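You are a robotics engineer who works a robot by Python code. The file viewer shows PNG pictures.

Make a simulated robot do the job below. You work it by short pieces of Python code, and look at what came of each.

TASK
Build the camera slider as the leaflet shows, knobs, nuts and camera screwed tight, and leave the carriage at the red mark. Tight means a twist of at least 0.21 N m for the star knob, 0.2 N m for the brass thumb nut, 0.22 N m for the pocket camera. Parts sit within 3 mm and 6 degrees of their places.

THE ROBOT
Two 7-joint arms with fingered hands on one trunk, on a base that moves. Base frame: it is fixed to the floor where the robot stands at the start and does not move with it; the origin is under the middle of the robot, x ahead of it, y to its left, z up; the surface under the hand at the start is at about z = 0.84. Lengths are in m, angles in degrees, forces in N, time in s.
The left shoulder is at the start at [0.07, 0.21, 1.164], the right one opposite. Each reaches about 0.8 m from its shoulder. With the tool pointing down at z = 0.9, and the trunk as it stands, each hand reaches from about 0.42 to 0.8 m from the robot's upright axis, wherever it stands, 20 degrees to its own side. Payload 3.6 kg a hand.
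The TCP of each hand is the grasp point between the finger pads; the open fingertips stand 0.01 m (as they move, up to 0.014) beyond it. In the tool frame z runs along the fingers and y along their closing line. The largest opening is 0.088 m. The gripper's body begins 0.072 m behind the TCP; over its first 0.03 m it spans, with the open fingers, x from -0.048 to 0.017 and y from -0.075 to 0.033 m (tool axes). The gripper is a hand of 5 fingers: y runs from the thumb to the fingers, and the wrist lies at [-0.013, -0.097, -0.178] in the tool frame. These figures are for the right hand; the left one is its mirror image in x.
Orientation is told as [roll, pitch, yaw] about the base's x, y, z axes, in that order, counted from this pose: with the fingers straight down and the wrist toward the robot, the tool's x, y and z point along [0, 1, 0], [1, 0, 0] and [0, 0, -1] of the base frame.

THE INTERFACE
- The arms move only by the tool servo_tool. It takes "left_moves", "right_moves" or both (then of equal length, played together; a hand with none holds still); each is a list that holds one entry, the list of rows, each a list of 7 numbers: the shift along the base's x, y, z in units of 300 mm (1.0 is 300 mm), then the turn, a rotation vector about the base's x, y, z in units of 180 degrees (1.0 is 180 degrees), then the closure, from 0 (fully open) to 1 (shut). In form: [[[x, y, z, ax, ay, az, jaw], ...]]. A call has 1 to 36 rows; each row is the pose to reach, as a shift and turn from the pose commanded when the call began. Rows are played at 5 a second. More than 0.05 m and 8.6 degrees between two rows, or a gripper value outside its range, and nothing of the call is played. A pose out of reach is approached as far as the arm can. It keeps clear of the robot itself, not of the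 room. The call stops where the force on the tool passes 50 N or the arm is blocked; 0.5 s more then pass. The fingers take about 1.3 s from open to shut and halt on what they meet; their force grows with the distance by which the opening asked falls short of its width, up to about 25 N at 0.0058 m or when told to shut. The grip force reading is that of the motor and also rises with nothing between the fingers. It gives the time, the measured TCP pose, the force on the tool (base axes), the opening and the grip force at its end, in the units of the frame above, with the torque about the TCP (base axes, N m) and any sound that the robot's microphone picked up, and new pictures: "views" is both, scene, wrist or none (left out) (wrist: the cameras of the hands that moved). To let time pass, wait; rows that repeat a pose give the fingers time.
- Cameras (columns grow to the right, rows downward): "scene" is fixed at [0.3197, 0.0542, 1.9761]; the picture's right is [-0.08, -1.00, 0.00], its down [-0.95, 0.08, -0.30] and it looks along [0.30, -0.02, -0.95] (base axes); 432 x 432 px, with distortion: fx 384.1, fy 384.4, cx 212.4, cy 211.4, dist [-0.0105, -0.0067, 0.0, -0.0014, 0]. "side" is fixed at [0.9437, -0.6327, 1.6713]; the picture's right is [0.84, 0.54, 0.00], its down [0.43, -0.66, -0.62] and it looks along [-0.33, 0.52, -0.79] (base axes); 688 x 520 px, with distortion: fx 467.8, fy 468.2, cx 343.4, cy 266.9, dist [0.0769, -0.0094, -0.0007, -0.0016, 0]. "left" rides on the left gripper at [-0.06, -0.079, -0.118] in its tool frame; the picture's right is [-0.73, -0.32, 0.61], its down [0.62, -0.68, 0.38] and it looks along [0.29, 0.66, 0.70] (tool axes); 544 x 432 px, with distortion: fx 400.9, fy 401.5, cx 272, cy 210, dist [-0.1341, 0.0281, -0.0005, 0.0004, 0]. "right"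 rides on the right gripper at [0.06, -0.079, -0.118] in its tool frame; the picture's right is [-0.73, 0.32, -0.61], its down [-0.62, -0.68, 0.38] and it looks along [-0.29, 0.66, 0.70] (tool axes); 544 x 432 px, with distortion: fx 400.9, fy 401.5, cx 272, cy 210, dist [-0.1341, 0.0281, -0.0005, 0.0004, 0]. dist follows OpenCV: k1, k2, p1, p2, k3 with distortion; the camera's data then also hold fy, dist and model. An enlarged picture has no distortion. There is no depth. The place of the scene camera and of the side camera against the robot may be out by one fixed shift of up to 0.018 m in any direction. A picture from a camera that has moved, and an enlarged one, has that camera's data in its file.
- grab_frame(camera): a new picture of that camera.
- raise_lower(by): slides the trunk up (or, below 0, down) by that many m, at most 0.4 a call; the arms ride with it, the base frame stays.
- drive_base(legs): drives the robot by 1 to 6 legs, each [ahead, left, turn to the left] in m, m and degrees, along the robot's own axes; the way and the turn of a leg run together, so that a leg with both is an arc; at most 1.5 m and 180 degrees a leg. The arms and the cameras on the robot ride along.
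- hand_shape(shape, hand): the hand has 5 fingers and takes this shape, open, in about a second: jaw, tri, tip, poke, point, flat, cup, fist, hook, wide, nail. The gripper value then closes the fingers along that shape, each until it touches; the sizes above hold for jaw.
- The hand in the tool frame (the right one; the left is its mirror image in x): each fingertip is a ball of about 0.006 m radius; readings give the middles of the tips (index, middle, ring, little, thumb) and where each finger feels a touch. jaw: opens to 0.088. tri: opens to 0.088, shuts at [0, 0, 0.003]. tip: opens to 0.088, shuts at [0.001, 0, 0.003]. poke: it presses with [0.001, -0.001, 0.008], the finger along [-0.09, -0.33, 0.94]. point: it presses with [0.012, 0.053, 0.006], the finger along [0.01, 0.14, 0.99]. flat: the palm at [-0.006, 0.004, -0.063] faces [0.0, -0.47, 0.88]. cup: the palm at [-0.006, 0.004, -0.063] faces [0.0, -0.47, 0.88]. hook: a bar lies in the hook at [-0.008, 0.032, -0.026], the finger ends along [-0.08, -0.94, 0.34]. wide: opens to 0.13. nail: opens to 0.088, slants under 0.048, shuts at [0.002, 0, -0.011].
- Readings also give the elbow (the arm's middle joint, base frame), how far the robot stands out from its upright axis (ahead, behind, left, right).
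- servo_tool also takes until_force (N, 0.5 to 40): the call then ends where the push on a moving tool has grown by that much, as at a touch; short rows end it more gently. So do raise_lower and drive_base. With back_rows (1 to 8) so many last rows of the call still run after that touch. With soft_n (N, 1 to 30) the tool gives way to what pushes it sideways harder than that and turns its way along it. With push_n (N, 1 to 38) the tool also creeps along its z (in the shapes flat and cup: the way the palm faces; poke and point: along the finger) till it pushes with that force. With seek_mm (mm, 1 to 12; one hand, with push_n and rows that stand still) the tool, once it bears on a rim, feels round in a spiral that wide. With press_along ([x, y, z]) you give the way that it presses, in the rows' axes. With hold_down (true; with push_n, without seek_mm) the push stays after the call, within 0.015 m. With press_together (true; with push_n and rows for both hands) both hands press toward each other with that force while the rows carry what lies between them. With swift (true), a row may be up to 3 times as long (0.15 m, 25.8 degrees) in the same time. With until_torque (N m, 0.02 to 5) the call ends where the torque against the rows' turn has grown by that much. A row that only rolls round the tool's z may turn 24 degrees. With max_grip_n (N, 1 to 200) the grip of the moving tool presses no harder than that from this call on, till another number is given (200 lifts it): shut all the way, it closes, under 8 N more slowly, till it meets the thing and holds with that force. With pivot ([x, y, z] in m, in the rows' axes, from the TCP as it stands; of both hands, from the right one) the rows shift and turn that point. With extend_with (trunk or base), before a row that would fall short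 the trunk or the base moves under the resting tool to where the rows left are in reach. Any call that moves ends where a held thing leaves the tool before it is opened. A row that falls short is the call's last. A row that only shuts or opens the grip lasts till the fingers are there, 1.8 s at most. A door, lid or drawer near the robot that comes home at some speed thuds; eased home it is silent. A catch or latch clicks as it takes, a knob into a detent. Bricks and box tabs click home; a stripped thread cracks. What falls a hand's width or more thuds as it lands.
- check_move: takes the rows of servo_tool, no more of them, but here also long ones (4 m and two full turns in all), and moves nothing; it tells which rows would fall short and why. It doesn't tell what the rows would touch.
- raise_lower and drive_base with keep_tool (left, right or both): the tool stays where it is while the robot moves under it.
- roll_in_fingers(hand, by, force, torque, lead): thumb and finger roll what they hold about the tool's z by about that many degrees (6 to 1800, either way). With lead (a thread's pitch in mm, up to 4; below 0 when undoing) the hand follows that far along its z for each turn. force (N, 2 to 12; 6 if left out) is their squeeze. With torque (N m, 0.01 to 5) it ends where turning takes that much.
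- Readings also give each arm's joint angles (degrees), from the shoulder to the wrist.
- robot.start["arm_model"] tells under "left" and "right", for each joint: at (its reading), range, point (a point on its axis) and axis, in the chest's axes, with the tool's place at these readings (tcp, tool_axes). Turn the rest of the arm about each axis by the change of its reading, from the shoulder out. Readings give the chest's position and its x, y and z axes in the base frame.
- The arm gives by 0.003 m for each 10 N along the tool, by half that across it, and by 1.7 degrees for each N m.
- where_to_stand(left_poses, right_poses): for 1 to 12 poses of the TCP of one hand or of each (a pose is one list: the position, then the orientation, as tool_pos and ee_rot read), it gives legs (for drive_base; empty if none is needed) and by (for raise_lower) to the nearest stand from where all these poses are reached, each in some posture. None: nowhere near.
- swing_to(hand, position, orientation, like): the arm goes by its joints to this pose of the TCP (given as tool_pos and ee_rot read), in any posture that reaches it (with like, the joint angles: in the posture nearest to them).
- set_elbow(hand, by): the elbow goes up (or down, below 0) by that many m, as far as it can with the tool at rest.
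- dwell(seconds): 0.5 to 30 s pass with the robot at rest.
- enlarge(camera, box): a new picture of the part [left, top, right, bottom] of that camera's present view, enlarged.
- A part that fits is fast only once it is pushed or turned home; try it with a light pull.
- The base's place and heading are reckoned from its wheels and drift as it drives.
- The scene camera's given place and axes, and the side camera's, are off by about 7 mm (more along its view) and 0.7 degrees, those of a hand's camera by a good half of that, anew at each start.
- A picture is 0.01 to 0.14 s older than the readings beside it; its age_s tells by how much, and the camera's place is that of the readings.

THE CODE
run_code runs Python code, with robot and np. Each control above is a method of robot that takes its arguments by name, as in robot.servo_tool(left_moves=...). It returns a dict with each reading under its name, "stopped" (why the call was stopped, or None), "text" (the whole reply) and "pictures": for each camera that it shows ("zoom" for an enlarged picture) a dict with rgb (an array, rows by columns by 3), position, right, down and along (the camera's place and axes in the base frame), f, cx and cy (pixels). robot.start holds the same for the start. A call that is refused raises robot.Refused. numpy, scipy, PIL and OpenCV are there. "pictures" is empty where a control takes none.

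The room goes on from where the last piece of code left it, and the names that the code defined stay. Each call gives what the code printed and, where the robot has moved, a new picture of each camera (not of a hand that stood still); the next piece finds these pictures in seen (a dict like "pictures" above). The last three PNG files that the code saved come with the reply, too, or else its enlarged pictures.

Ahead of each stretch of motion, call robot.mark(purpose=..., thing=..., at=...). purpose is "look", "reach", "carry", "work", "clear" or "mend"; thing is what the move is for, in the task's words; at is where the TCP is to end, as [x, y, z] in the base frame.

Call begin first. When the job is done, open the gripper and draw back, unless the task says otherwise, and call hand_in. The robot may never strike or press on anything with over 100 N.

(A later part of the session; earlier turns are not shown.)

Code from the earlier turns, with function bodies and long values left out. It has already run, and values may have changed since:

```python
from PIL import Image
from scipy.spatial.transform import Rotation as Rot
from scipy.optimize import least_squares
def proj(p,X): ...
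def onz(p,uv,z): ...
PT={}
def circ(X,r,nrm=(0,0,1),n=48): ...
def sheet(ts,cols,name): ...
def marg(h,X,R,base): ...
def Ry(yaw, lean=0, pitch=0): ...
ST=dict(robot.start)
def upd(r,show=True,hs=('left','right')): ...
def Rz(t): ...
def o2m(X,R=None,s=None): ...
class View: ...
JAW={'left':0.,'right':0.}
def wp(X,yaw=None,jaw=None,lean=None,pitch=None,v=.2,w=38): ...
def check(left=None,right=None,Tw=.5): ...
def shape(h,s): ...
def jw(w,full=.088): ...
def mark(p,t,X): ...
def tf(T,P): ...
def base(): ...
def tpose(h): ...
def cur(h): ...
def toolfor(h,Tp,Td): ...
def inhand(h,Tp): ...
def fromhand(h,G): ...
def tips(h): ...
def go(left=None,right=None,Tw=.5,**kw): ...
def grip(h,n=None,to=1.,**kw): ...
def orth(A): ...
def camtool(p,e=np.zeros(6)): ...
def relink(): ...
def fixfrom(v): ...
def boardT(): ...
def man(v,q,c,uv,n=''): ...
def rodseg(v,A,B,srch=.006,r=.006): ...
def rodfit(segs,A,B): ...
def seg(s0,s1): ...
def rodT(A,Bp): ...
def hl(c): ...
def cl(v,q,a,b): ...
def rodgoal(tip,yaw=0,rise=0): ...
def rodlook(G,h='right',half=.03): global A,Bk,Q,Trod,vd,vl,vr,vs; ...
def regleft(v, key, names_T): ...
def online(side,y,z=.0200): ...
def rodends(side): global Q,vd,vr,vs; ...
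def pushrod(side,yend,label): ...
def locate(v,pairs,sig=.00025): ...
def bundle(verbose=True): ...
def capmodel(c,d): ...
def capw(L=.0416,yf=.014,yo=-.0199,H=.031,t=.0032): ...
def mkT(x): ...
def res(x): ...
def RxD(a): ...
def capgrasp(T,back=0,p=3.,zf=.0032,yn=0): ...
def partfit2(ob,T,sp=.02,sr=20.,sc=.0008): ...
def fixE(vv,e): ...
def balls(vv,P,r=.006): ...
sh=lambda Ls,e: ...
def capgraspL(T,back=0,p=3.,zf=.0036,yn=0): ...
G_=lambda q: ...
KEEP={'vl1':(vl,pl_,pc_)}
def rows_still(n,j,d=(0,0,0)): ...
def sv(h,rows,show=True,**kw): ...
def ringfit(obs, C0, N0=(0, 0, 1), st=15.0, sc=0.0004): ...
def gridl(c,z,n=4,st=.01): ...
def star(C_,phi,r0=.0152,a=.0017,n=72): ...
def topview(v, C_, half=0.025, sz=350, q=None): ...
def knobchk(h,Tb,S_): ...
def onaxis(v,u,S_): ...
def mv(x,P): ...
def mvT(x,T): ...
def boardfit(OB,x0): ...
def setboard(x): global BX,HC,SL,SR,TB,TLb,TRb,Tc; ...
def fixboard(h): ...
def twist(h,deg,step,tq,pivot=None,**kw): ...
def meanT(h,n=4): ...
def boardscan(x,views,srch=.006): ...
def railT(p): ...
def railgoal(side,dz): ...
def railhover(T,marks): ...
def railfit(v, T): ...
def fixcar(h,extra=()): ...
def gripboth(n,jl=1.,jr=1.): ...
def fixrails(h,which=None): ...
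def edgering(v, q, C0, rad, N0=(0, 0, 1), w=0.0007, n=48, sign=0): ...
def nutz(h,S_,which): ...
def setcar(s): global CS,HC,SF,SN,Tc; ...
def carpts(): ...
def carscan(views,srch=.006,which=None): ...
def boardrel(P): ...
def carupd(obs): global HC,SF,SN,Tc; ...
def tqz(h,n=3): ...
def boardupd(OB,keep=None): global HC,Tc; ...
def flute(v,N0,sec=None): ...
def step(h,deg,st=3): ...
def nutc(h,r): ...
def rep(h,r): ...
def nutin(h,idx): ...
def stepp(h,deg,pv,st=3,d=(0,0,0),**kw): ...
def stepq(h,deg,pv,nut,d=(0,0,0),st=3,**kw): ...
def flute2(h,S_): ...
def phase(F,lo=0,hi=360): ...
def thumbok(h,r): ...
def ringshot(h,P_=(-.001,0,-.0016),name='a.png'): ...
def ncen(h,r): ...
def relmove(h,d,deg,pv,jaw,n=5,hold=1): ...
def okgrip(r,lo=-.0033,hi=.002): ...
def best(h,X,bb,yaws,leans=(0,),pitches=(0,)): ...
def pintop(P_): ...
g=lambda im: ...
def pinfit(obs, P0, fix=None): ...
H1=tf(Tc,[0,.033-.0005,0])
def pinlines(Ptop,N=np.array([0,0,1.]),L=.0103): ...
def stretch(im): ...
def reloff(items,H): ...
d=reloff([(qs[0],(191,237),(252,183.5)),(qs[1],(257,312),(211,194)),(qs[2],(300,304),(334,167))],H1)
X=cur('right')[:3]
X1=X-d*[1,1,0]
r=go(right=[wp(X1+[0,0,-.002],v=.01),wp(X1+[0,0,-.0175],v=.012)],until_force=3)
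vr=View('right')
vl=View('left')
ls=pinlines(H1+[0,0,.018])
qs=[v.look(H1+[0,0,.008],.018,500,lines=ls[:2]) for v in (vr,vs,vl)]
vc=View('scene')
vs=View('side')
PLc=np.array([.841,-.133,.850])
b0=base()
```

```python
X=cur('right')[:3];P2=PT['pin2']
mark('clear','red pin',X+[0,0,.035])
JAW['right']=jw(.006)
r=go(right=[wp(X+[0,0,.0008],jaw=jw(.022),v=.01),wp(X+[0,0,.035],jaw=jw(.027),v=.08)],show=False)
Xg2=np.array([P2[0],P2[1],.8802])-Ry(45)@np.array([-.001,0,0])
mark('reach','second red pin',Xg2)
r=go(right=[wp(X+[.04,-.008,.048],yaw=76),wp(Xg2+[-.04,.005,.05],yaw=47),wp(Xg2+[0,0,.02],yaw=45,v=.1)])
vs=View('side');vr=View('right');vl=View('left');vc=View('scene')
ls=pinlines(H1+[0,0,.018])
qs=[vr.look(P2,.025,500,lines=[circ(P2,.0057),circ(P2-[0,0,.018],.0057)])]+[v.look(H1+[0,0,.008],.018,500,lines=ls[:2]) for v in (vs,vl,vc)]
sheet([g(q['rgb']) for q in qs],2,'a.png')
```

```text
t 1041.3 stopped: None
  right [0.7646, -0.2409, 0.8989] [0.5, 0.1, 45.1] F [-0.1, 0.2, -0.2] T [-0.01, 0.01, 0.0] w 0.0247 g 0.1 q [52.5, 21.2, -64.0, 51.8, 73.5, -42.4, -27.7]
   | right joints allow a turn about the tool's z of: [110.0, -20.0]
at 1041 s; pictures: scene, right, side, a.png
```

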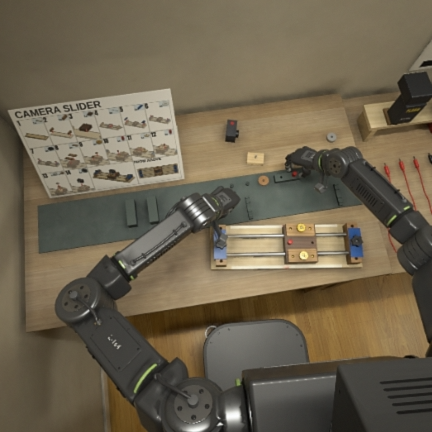

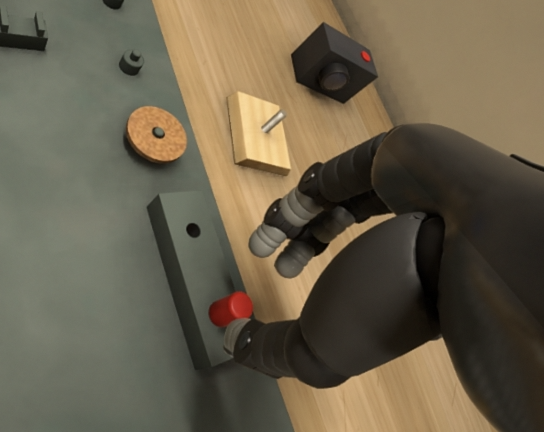

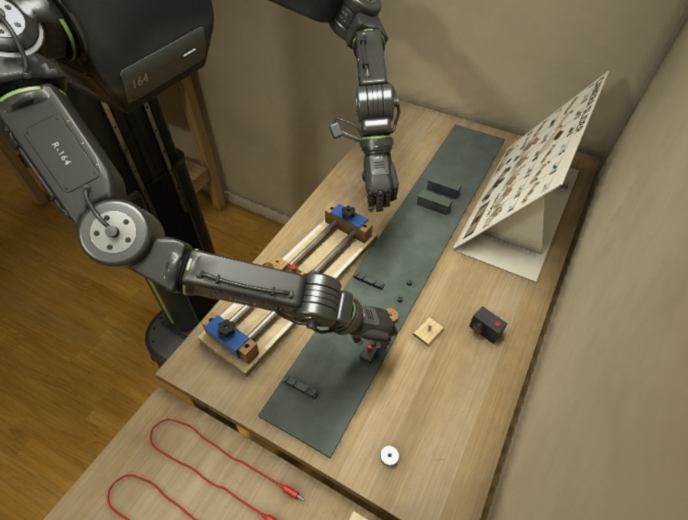

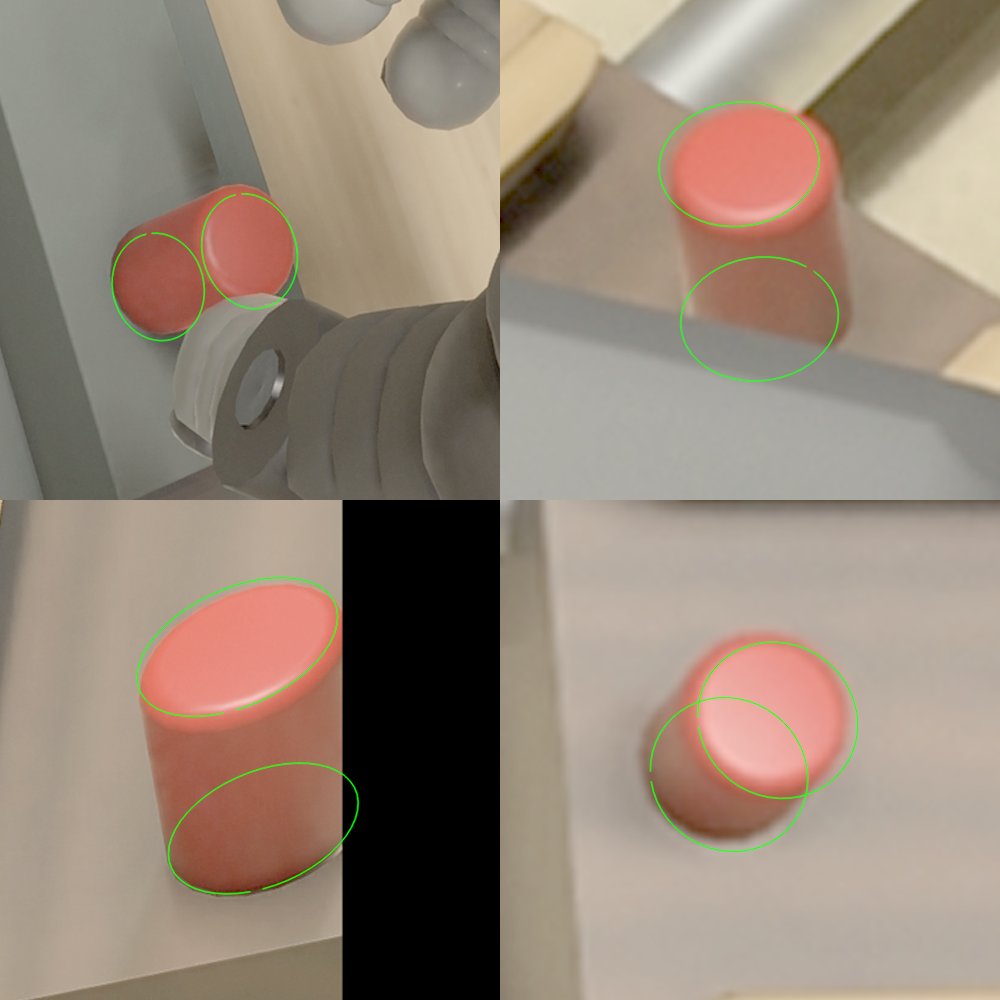

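```python
q=qs[0];c=vr.c()
Pm=onz(c,vr.tov(q,(247,243)),P2[2])
Xc,Rc=o2m(*camtool(vr.virt));print('pin top rel. to TCP',((Pm-Xc)*1e3).round(1),Xc,cur('right'))
X=cur('right')[:3]
Xg2=X+(Pm-Xc)*[1,1,0]-Ry(45)@np.array([-.0006,0,0]);Xg2[2]=.8801
r=go(right=[wp(Xg2,v=.04,lean=0,pitch=0)],until_force=4)
r=grip('right',5)
print(cur('right'),(np.array(ST['right_fingertips'])*1e3).round(1).tolist(),r.get('right_touch'))
vr=View('right');q=vr.look(P2,.022,600,lines=[circ(P2,.0057)]);Image.fromarray(g(q['rgb'])).save('a.png')
```

```text
pin top rel. to TCP [  1.5  -2.1 -20.3] [ 0.7636 -0.239   0.8994] [ 0.7646 -0.241   0.8996 45.1     0.5     0.1     0.6932]
t 1042.9 stopped: None
  right [0.765, -0.2425, 0.8802] [-0.2, 0.3, 45.2] F [0.5, 0.8, 0.1] T [0.0, 0.01, 0.02] w 0.0247 g 0.0 q [51.5, 18.6, -63.4, 46.2, 74.7, -40.2, -32.5]
   | right joints allow a turn about the tool's z of: [0.0, -10.0]
t 1045.1 stopped: None
  right [0.7654, -0.2429, 0.8795] [-0.2, 0.3, 45.2] F [1.0, 0.1, -0.3] T [0.0, -0.04, -0.01] w 0.0043 g 5.1 q [51.5, 18.8, -63.4, 46.6, 74.5, -40.2, -32.1]
   | left_mean force: [-0.05, 0.05, 0.1]
   | right_mean force: [-0.1, 0.22, -0.2]
   | right_touch: [[0.0044, 0.003, 0.0036], [-0.0054, 0.004, 0.0045], -, -, [0.0005, -0.006, 0.0018]]
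   | right joints allow a turn about the tool's z of: [0.0, -20.0]
   tips [[0.0074, 0.0065, 0.0045], [-0.0067, 0.007, 0.0037], [-0.0208, -0.005, -0.0531], [-0.03, -0.0057, -0.0589], [0.0001, -0.0111, 0.0019]]
[ 0.7653 -0.2427  0.88   45.2    -0.2     0.3     1.    ] [[7.4, 6.5, 4.5], [-6.7, 7.0, 3.7], [-20.8, -5.0, -53.1], [-30.0, -5.7, -58.9], [0.1, -11.1, 1.9]] [[0.0044, 0.003, 0.0036], [-0.0054, 0.004, 0.0045], None, None, [0.0005, -0.006, 0.0018]]
at 1045 s; pictures: scene, right, side, a.png
```

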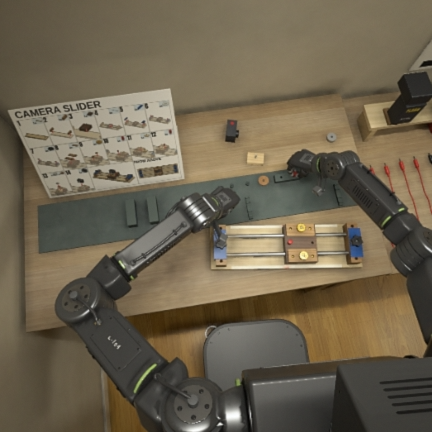

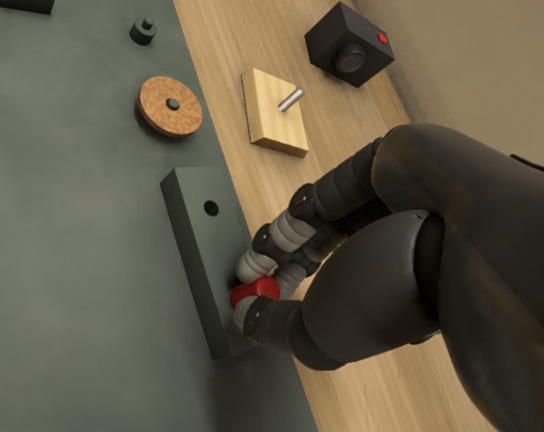

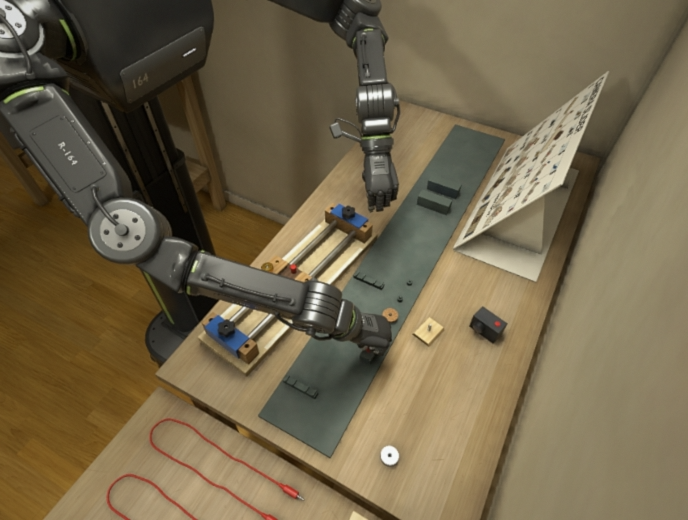

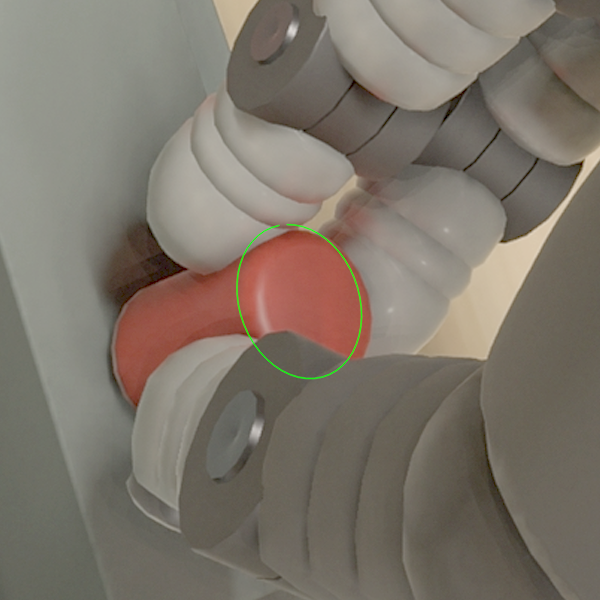

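```python
vs=View('side');vc=View('scene')
qp=[v.look(PLc+[0,0,.006],.04,700) for v in(vc,vs,vr)];KEEP['plate3']=((vc,vs,vr),qp)
qk=vr.look(PT['cork'],.025,500);KEEP['corkR']=(vr,qk)
sheet([g(q['rgb']) for q in qp],3,'b.png')
X=cur('right')[:3];WR=np.array([.66,-.47,.975])
mark('carry','second red pin',WR)
r=go(right=[wp(X+[0,0,.016],v=.03),wp(X+[-.005,-.015,.045],v=.1),wp(WR,yaw=55)])
print(r.get('right_touch'),(np.array(ST['right_fingertips'])*1e3).round(1).tolist())
```

```text
t 1048.7 stopped: None
  right [0.6604, -0.4693, 0.9767] [-0.3, 0.0, 54.9] F [0.3, -0.7, -0.2] T [0.01, 0.0, -0.01] w 0.0036 g 5.0 q [42.8, 60.7, -54.0, 78.9, 100.0, -53.8, -54.6]
   | right_touch: [[0.0052, 0.0029, 0.0039], [-0.0055, 0.0041, 0.003], -, -, [-0.0005, -0.006, 0.002]]
   | right joints allow a turn about the tool's z of: [100.0, -40.0]
[[0.0052, 0.0029, 0.0039], [-0.0055, 0.0041, 0.003], None, None, [-0.0005, -0.006, 0.002]] [[7.7, 5.9, 4.4], [-6.7, 7.0, 3.7], [-21.4, -3.8, -54.3], [-30.0, -5.7, -58.9], [0.1, -11.1, 1.9]]
at 1049 s; pictures: scene, right, side
```

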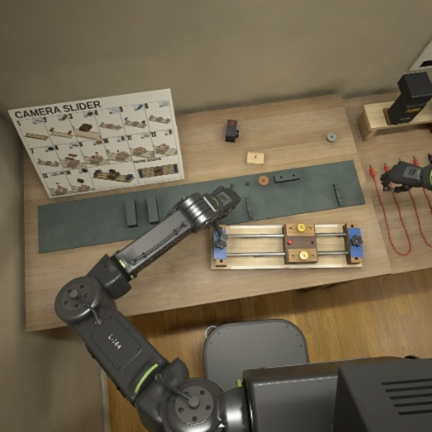

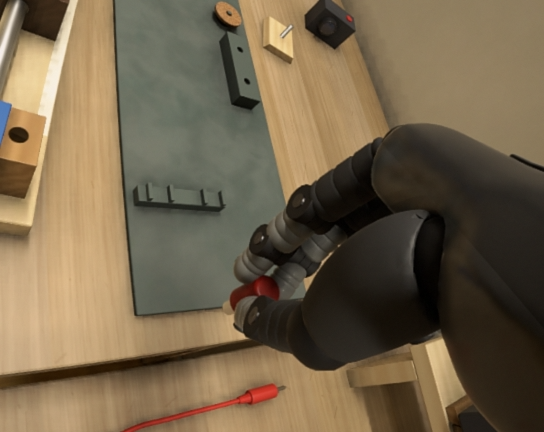

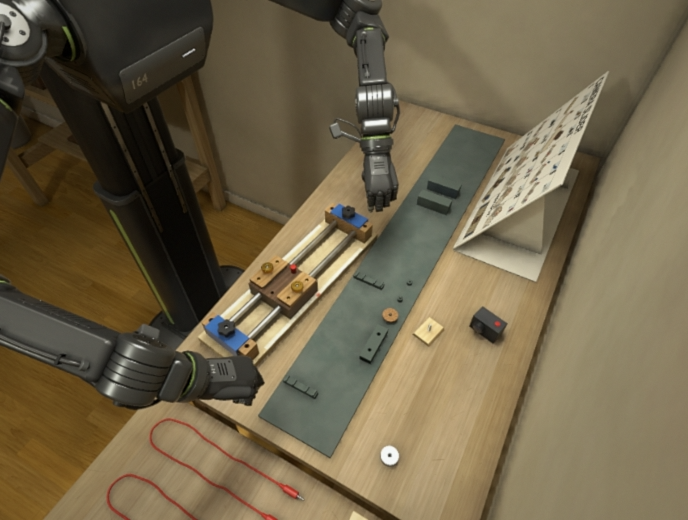

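View b.png

```text
The path b.png is not an absolute path, it should start with `/`. Maybe you meant /b.png?
```

```python
sheet([g(q['rgb']) for q in qp],3,'a.png')
```

```text
at 1049 s; pictures: none, as the robot has not moved
```

```python
sheet([g(q['rgb']) for q in qp[:2]],2,'a.png');sheet([g(qp[2]['rgb'])],1,'b.png')
```

```text
at 1049 s; pictures: a.png, b.png
```

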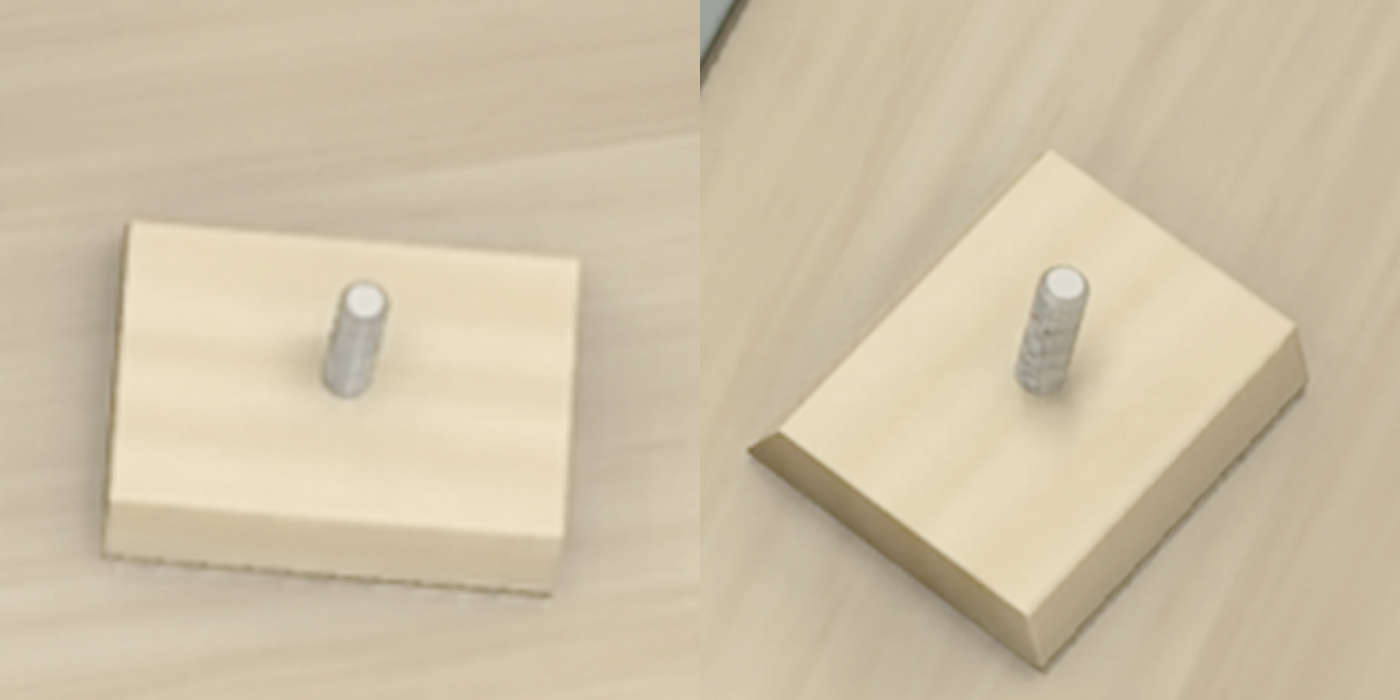

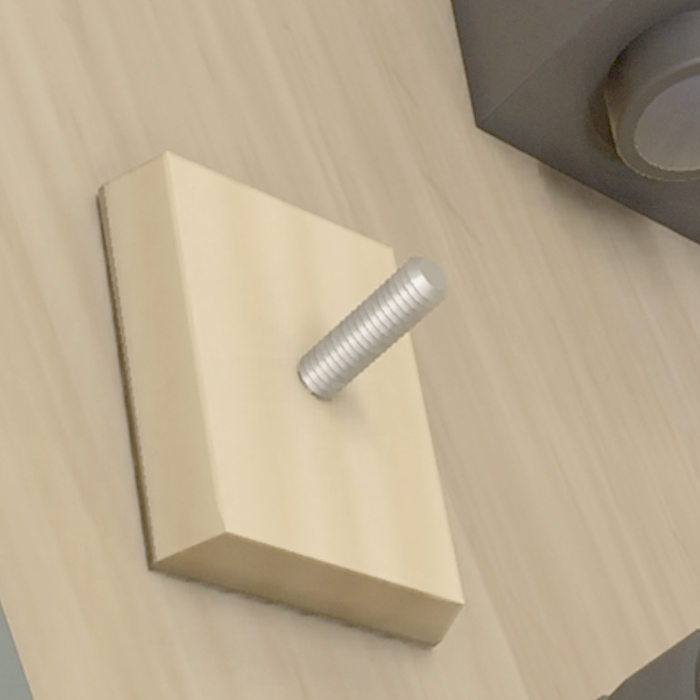

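```python
def platepts(D):
    L,wt,wb,th,hs=D
    return dict(tFL=[wt,L,0],tFR=[wt,-L,0],tNL=[-wt,L,0],tNR=[-wt,-L,0],bFL=[wb,L,-th],bFR=[wb,-L,-th],bNL=[-wb,L,-th],bNR=[-wb,-L,-th],top=[0,0,hs])
def platefit(obs,T0,D0,free=True,tilt=.5):
    def mk(x): return (T0[0]+x[:3],Rot.from_rotvec(x[3:6]).as_matrix()@T0[1]),np.array(D0)+x[6:11]
    def res(x):
        T,D=mk(x);P_=platepts(D);out=[]
        for k,(v,q,dd) in enumerate(obs):
            sh=x[11+3*k:14+3*k]
            for n,uv in dd.items():
                X_=tf(T,P_[n])-sh;px=q['f']/np.dot(X_-q['position'],q['along']);out+=list((proj(q,X_)-uv)/px*1e3)
        return np.array(out)
    sg=np.r_[[.02]*3,[np.radians(tilt)]*2,.5,[.003 if free else 1e-6]*5,np.concatenate([[.0008 if v.cam in('left','right') else .0003]*3 for v,_,_ in obs])]
    s=least_squares(lambda x:np.r_[res(x)/.2,x/sg],np.zeros(len(sg)),x_scale=1e-3);T,D=mk(s.x)
    print('plate',T[0].round(4),'yaw',np.degrees(np.arctan2(T[1][1,0],T[1][0,0])).round(2),'normal',T[1][:,2].round(3),'D',(D*1e3).round(2),'rms',res(s.x).std().round(2),'cam',(s.x[11:]*1e3).round(1))
    return T,D,s.x[11:].reshape(-1,3)
(vc_,vs_,vr_),qp=KEEP['plate3']
obsP=[(vc_,qp[0],dict(tFL=(131,221),tFR=(580,259),tNL=(110,499),tNR=(562,537),bNL=(102,555),bNR=(551,596),top=(366,300))),
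(vs_,qp[1],dict(tNL=(351,151),tFL=(595,326),tFR=(328,614),tNR=(80,432),bFL=(608,385),bFR=(344,672),bNR=(48,451),top=(365,284))),
(vr_,qp[2],dict(tNL=(167,152),tFL=(392,247),tNR=(226,532),tFR=(464,603),bNL=(98,190),bNR=(151,568),bFR=(435,645),top=(429,275)))]
TP,DP,_=platefit(obsP,(PLc.copy(),Rz(np.radians(-10))),[.026,.0175,.021,.009,.021])
print(Rz(.1))
```

```text
plate [ 0.8406 -0.1331  0.8497] yaw -10.51 normal [-0.005  0.     1.   ] D [25.85 17.44 20.97  8.92 20.33] rms 0.11 cam [ 0.1  0.   0.  -0.1 -0.   0.   0.  -0.1 -0.4]
[[ 0.995  -0.0998  0.    ]
 [ 0.0998  0.995   0.    ]
 [ 0.      0.      1.    ]]
at 1049 s; pictures: none, as the robot has not moved
```

```python
XgP=TP[0]+[0,0,.014]
mark('reach','dovetail plate',XgP)
r=robot.raise_lower(by=-.215,keep_tool='both');upd(r)
print(ST['left_elbow'],ST['right_elbow'],ST['chest position'])
shape('left','tri')
print(cur('left'),cur('right'))
W=[wp([.74,-.085,.945],yaw=-36,jaw=jw(.03)),wp(XgP+[-.012,.006,.04],yaw=-30,jaw=jw(.022)),wp(XgP+[0,0,.022],v=.08)]
check(left=W)
```

```text
t 1052.3 stopped: None
  left [0.6319, -0.0171, 0.9854] [0.0, 0.6, -50.1] F [-0.7, -0.1, 0.1] T [0.02, 0.01, 0.0] w 0.0 g 0.1 q [75.5, 48.2, -63.3, 113.1, 79.3, -72.3, 12.3]
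  right [0.6602, -0.4697, 0.9759] [-0.3, 0.0, 54.7] F [0.8, -0.5, 0.3] T [-0.02, 0.01, 0.0] w 0.0041 g 5.0 q [64.4, 66.7, -48.6, 88.8, 101.4, -77.3, -37.4]
   | right_touch: [[0.0039, 0.0034, 0.0024], [-0.005, 0.0043, 0.0021], -, -, [-0.0003, -0.006, 0.0017]]
[0.4198, 0.2947, 1.0745] [0.3344, -0.608, 1.0751] [0.134, -0.1238, 1.1182]
left tri 0.08 [[-0.0055, 0.047, 0.0032], [0.0082, 0.0461, 0.0035], [0.0208, -0.0062, -0.0466], [0.0304, -0.0067, -0.0523], [0.0001, -0.0469, 0.0022]]
[  0.6318  -0.017    0.9849 -50.1      0.       0.6      0.    ] [ 0.6602 -0.4695  0.9755 54.9    -0.2     0.1     1.    ]
11 rows: every row is in reach
left fingertips at the last pose, as now bent (base frame): [[0.878, -0.162, 0.883], [0.886, -0.15, 0.882], [0.846, -0.111, 0.932], [0.85, -0.102, 0.937], [0.797, -0.108, 0.884]]
at 1053 s; pictures: scene, left, side
```

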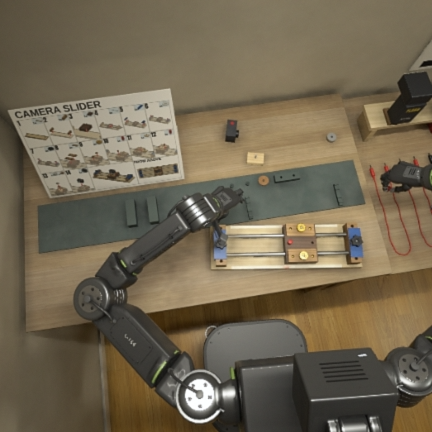

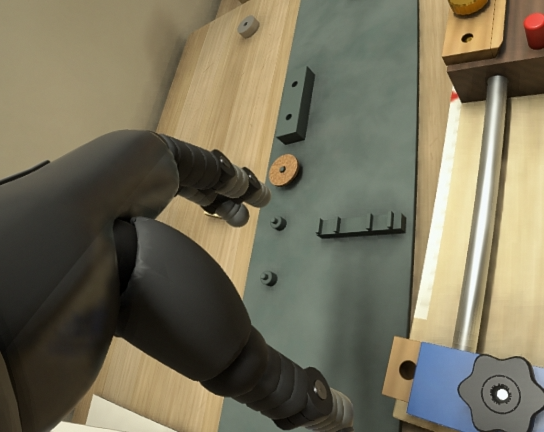

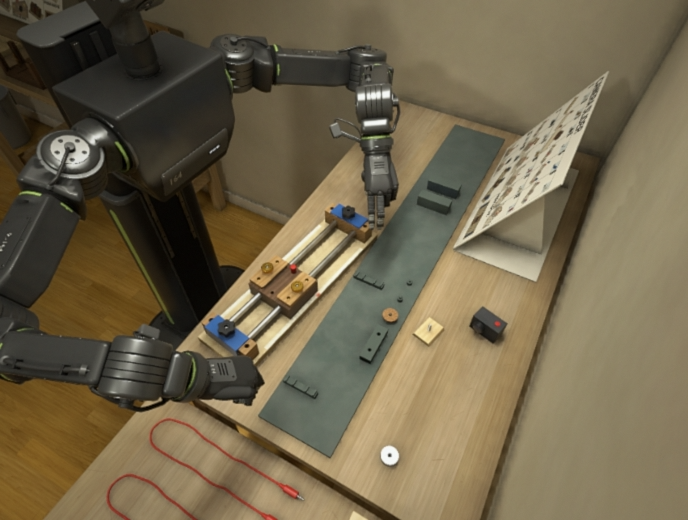

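```python
r=go(left=W)
vl=View('left');vr=View('right')
def platelines(T,D=None):
    D=DP if D is None else D;P_={n:tf(T,p) for n,p in platepts(D).items()}
    L_=lambda *n:np.array([P_[a] for a in n])
    return [L_('tFL','tFR','tNR','tNL','tFL'),L_('bFL','bFR','bNR','bNL','bFL'),circ(P_['top'],.003,T[1][:,2]),circ(T[0],.003,T[1][:,2])]
ql=vl.look(TP[0]+[0,0,.008],.04,700,lines=platelines(TP))
X,R=o2m(*camtool(vr.virt));Pt=X+R@np.array([0,-.001,0])
qr=vr.look(Pt-[0,0,.012],.022,700,lines=pinlines(Pt))
sheet([g(ql['rgb']),g(qr['rgb'])],2,'a.png');print(ST['left_fingertips'],ST['right_fingertips'],ST['right_touch'])
```

```text
t 1058.7 stopped: None
  left [0.841, -0.1327, 0.8849] [0.0, 0.4, -30.2] F [0.7, 0.0, 0.1] T [0.0, -0.01, 0.03] w 0.0237 g 0.1 q [79.9, 3.1, -74.7, 39.8, 68.4, -54.8, 6.4]
   | right_touch: [[0.0035, 0.0034, 0.0038], [-0.004, 0.0036, 0.0031], -, -, [-0.0003, -0.0057, 0.0031]]
   | left joints allow a turn about the tool's z of: [10.0, -50.0]
[[-0.0078, 0.0166, 0.0029], [0.0076, 0.0172, 0.0033], [0.0208, -0.0062, -0.0466], [0.0301, -0.0067, -0.0517], [-0.0006, -0.0182, 0.002]] [[0.007, 0.0046, 0.0037], [-0.0068, 0.0068, 0.0044], [-0.0214, -0.0038, -0.0543], [-0.03, -0.0057, -0.0589], [-0.0015, -0.0114, 0.0024]] [[0.0035, 0.0034, 0.0038], [-0.004, 0.0036, 0.0031], None, None, [-0.0003, -0.0057, 0.0031]]
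at 1059 s; pictures: scene, left, side, a.png
```

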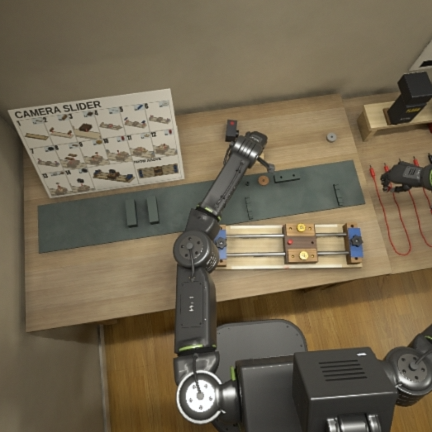

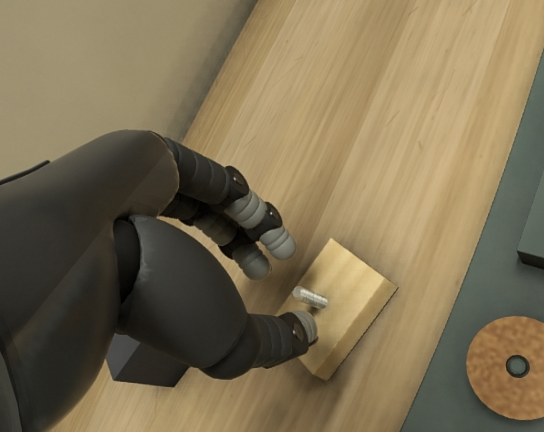

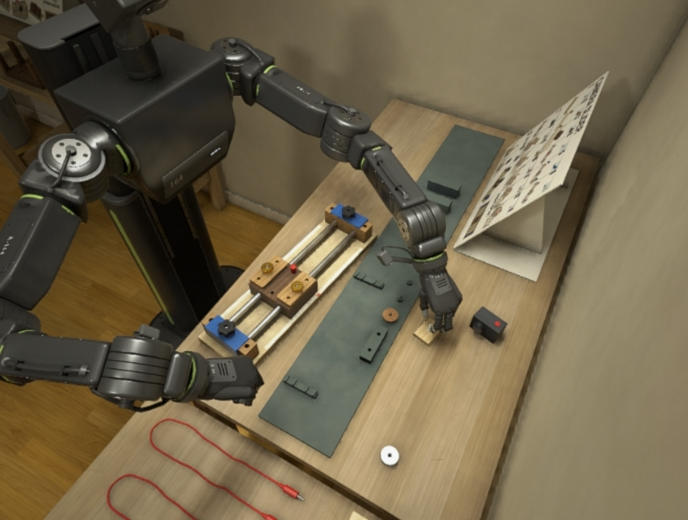

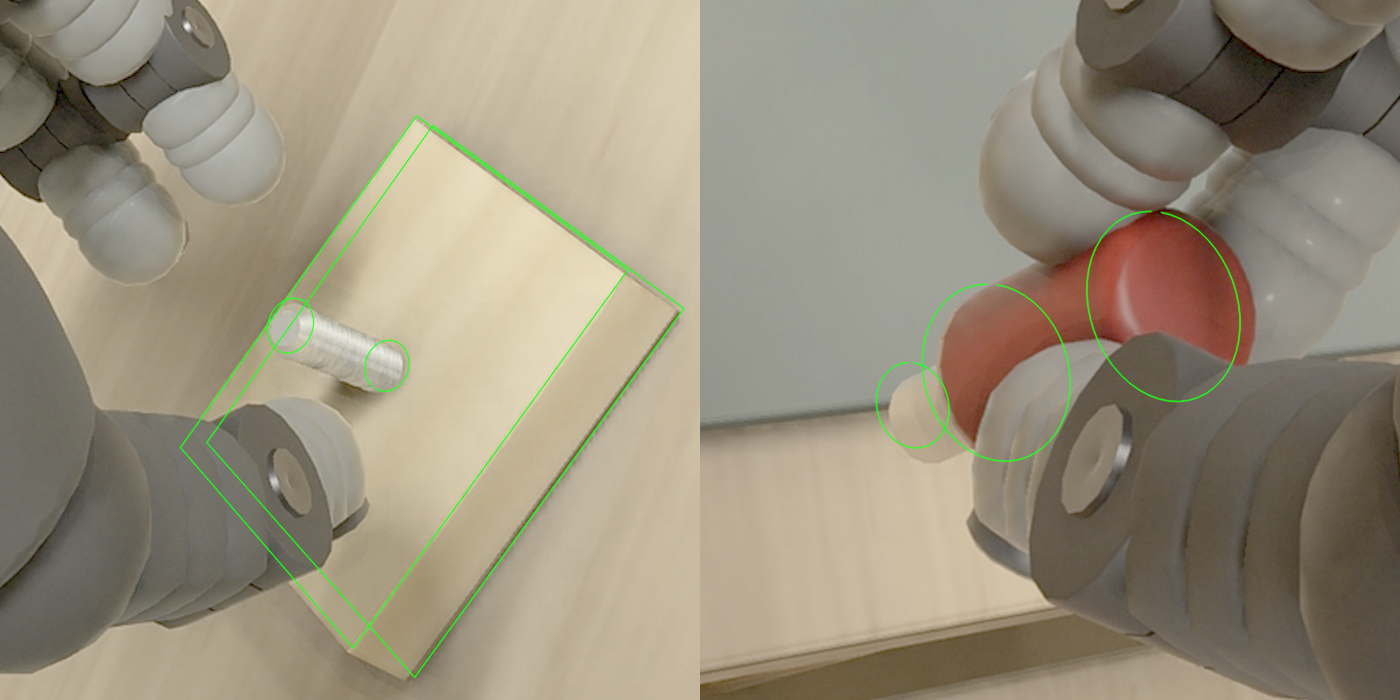

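```python
r=go(left=[wp(XgP+[0,.0002,0],v=.04,pitch=0,lean=0)],until_force=4)
r=grip('left',8)
print(cur('left'))
vl=View('left');vs=View('side')
ql=vl.look(TP[0]+[0,0,.008],.04,700,lines=platelines(TP));q2=vs.look(TP[0]+[0,0,.008],.04,700,lines=platelines(TP))
sheet([g(ql['rgb']),g(q2['rgb'])],2,'a.png')
```

```text
t 1060.4 stopped: None
  left [0.8398, -0.1321, 0.8646] [0.0, 0.4, -30.2] F [0.1, -0.2, -0.2] T [0.0, -0.03, 0.0] w 0.0237 g 0.1 q [77.9, 2.5, -74.7, 38.3, 67.8, -52.8, 5.4]
   | right_touch: [[0.0036, 0.0025, 0.0042], [-0.0049, 0.0042, 0.0045], -, -, [0.0002, -0.0056, 0.003]]
   | left joints allow a turn about the tool's z of: [10.0, -50.0]
t 1062.0 stopped: None
  left [0.8398, -0.1322, 0.8645] [0.0, 0.4, -30.2] F [0.4, -0.3, -0.2] T [0.03, 0.03, -0.01] w 0.0003 g 6.3 q [77.9, 2.5, -74.7, 38.3, 67.7, -52.8, 5.4]
   | left_mean force: [0.24, 0.13, -0.13]
   | left_touch: [[-0.0037, 0.0047, -0.0015], [0.0033, 0.0036, -0.0014], -, -, [0.0003, 0.0024, 0.0011]]
   | right_mean force: [0.02, 0.21, 0.01]
   | right_touch: [[0.0043, 0.0027, 0.0039], [-0.0051, 0.0039, 0.004], -, -, [-0.0001, -0.0058, 0.0037]]
   | left joints allow a turn about the tool's z of: [10.0, -50.0]
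   tips [[-0.0066, 0.0028, 0.0031], [0.0086, 0.0006, 0.0012], [0.0212, -0.006, -0.0484], [0.0298, -0.0064, -0.0533], [0.0005, -0.0031, 0.001]]
[  0.8401  -0.1324   0.8642 -30.2     -0.       0.4      1.    ]
at 1062 s; pictures: scene, left, side, a.png
```

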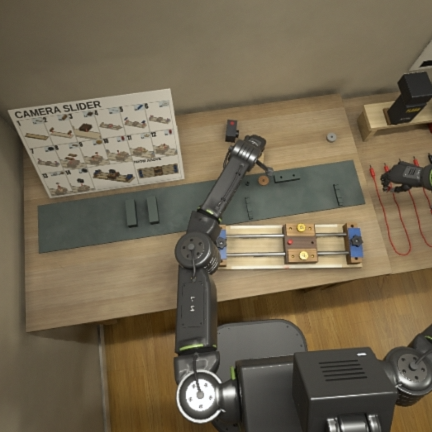

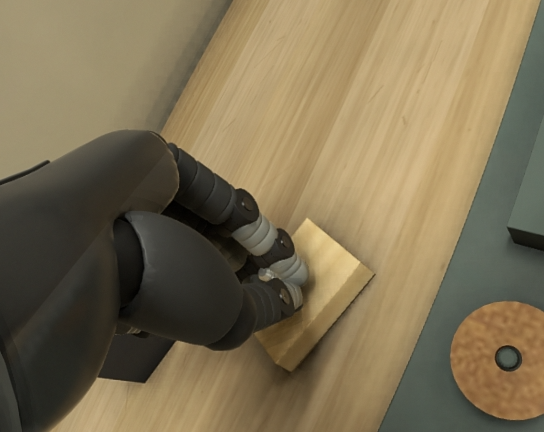

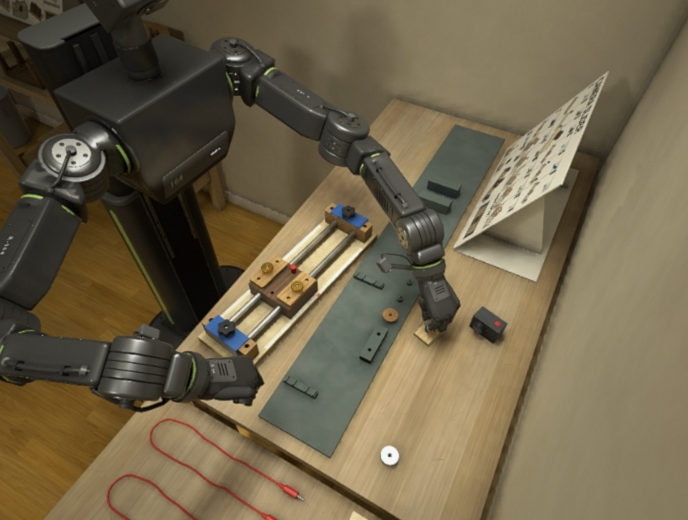

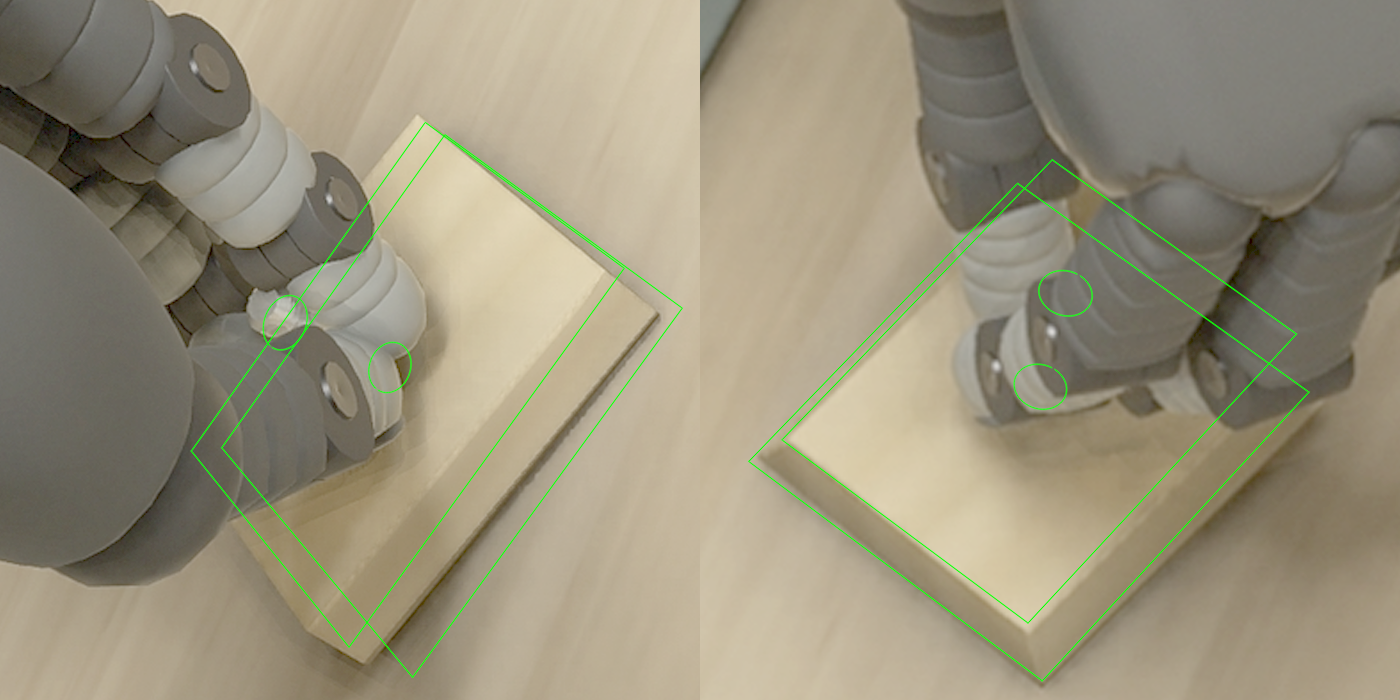

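```python
T2,_,_=platefit([(vl,ql,dict(tFR=(418,116),tNR=(604,269),bNR=(659,316),bNL=(365,666),tNL=(313,628))),(vs,q2,dict(tNR=(82,446),bNR=(57,457),tFR=(331,631),bFR=(343,688)))],TP,DP,False,tilt=15)
r=robot.dwell(seconds=.5);upd(r);print((np.array(ST['left_fingertips'])*1e3).round(1).tolist())
```

```text
plate [ 0.842  -0.1336  0.8512] yaw -12.19 normal [-0.018 -0.072  0.997] D [25.85 17.44 20.97  8.92 20.33] rms 0.29 cam [-1.3 -0.7  0.   0.2  0.1 -0. ]
t 1062.5 stopped: None
  left [0.8397, -0.1323, 0.8646] [0.0, 0.4, -30.2] F [0.0, -0.1, 0.5] T [0.0, 0.01, -0.02] w 0.0003 g 7.2 q [77.9, 2.5, -74.7, 38.3, 67.7, -52.8, 5.4]
  right [0.6603, -0.4689, 0.9747] [-0.2, 0.0, 54.9] F [0.1, -0.7, 0.1] T [0.0, -0.01, 0.03] w 0.0023 g 5.2 q [65.1, 66.7, -48.5, 89.1, 101.4, -77.8, -36.9]
   | left_mean force: [0.09, 0.03, -0.02]
   | left_touch: [[-0.0029, 0.0039, -0.0014], [0.0025, 0.0027, 0.0], -, -, [-0.0001, 0.001, 0.002]]
   | right_mean force: [0.31, -0.16, -0.52]
   | right_touch: [[0.0043, 0.0026, 0.0046], [-0.0051, 0.0039, 0.0036], -, -, [-0.0003, -0.0052, 0.0027]]
[[-6.7, 1.8, 2.5], [8.6, 0.6, 1.2], [21.5, -6.3, -51.2], [30.7, -6.1, -55.2], [-1.2, -1.8, 1.6]]
at 1063 s; pictures: scene, side
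```

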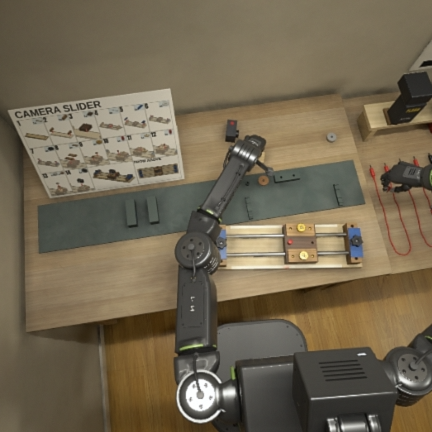

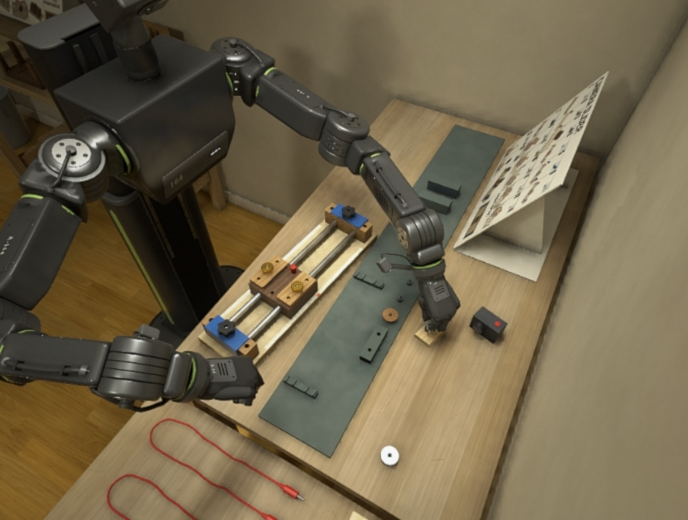

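```python
mark('mend','dovetail plate',XgP)
shape('left','tip')
vl=View('left');vs=View('side');vc=View('scene')
ql=vl.look(TP[0]+[0,0,.008],.05,700,lines=platelines(TP));q2=vs.look(TP[0]+[0,0,.008],.05,700,lines=platelines(TP))
sheet([g(ql['rgb']),g(q2['rgb'])],2,'a.png');print(cur('left'),ST['right_touch'],ST['right_fingertips'])
```

```text
left tip 0.0784 [[-0.0022, 0.0458, 0.0031], [0.0069, -0.0036, -0.0374], [0.021, -0.0062, -0.0481], [0.0313, -0.0064, -0.0551], [0.0, -0.047, 0.0015]]
[  0.8397  -0.1323   0.8646 -30.2     -0.       0.4      0.    ] [[0.0038, 0.0029, 0.0039], [-0.0046, 0.0043, 0.0043], None, None, [-0.0001, -0.0066, 0.0031]] [[0.007, 0.0046, 0.0037], [-0.0068, 0.0068, 0.0044], [-0.0214, -0.0038, -0.0543], [-0.03, -0.0057, -0.0589], [-0.001, -0.0107, 0.0025]]
at 1064 s; pictures: scene, left, side, a.png
```

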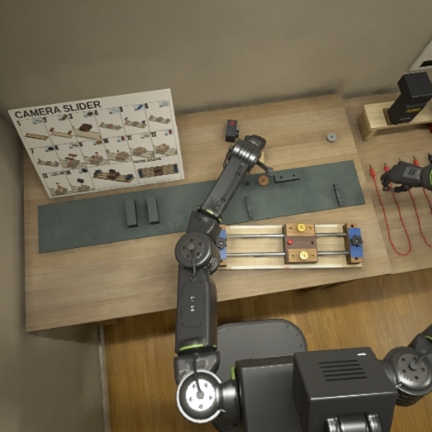

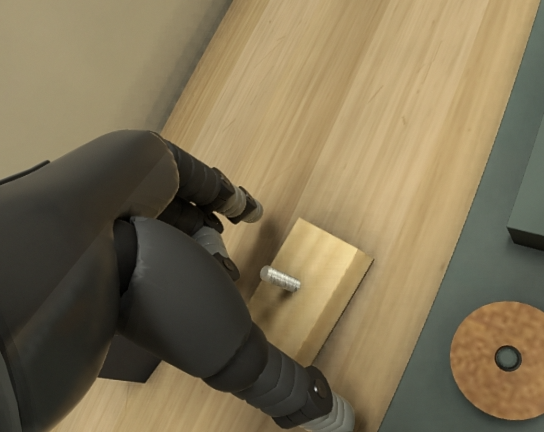

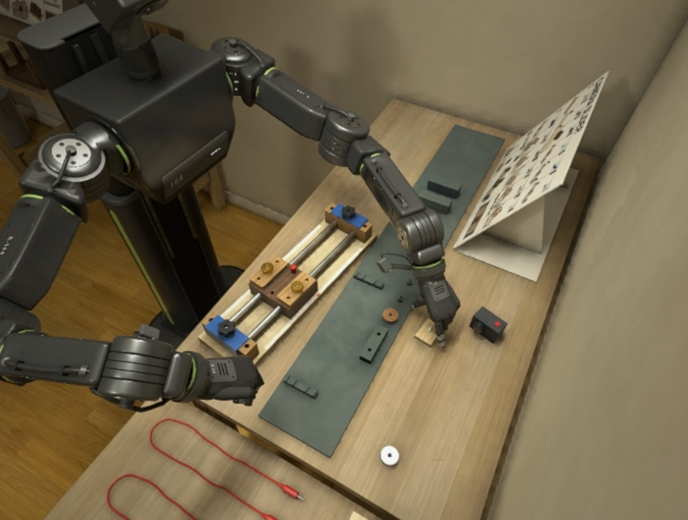

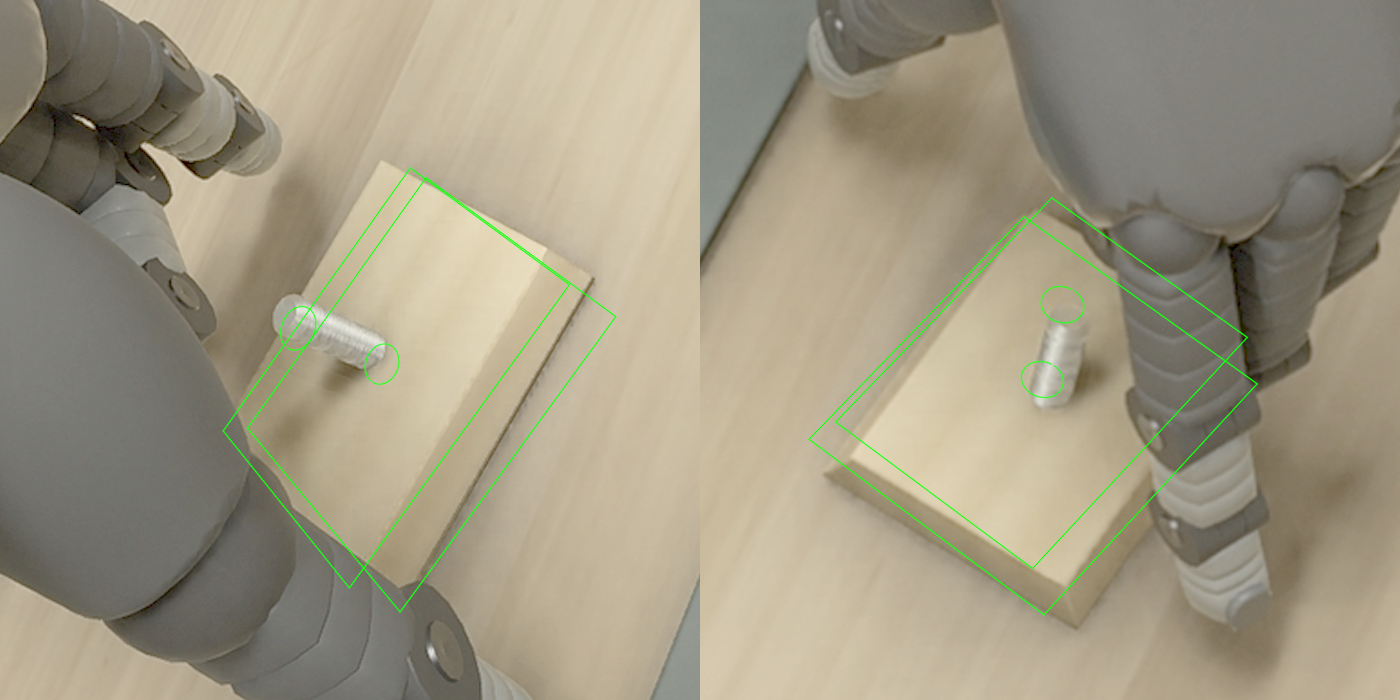

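```python
TP,_,sh=platefit([(vl,ql,dict(tFR=(381,160),tNR=(548,249),bNR=(595,279),top=(290,315))),(vs,q2,dict(tNR=(149,458),bNR=(123,474),tFR=(366,585),bFR=(377,629),tNL=(323,210)))],TP,DP,False,tilt=.3)
Xc,Rc=o2m(*camtool(vl.virt));Xc=Xc+sh[0];print('true TCP',Xc,cur('left'))
X=cur('left')[:3]
XgP=X+(TP[0]-Xc)*[1,1,0]-Ry(-30)@np.array([-.001,-.0015,0]);XgP[2]=.864
r=go(left=[wp(XgP,jaw=jw(.016),v=.02,pitch=0)])
print((np.array(ST['left_fingertips'])*1e3).round(1).tolist())
vl=View('left');vs=View('side');Xc,Rc=o2m(*camtool(vl.virt))
tp_=Xc+np.array(ST['left_fingertips'])@Rc.T
ql=vl.look(TP[0]+[0,0,.01],.025,700,lines=platelines(TP)+[circ(tp_[i],.006,vl.c()['along']) for i in(0,4)]);q2=vs.look(TP[0]+[0,0,.01],.03,700,lines=platelines(TP))
sheet([g(ql['rgb']),g(q2['rgb'])],2,'a.png');print('stud in tool',((TP[0]-Xc)@Rc*1e3).round(1))
```

```text
plate [ 0.8421 -0.1344  0.8493] yaw -3.11 normal [-0.005  0.001  1.   ] D [25.85 17.44 20.97  8.92 20.33] rms 0.26 cam [-0.9 -0.5 -0.4  0.1  0.1  0.1]
true TCP [ 0.8385 -0.1313  0.863 ] [  0.8397  -0.1323   0.8646 -30.2     -0.       0.4      0.    ]
t 1071.0 stopped: None
  left [0.8458, -0.1348, 0.8632] [0.1, -0.4, -30.2] F [0.0, -0.4, -0.1] T [-0.02, 0.02, 0.0] w 0.0136 g 0.1 q [78.1, 0.4, -73.9, 34.2, 68.3, -51.3, 3.0]
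   | right_touch: [[0.0041, 0.0041, 0.0039], [-0.0053, 0.0044, 0.0032], -, -, [0.0001, -0.0049, 0.0038]]
   | left joints allow a turn about the tool's z of: [10.0, -50.0]
[[-1.1, 11.3, 2.8], [8.0, -3.1, -41.7], [21.5, -5.9, -46.9], [30.4, -6.5, -52.5], [0.6, -12.0, 1.4]]
stud in tool [-1.7 -3.6 13.1]
at 1071 s; pictures: scene, left, side, a.png
```

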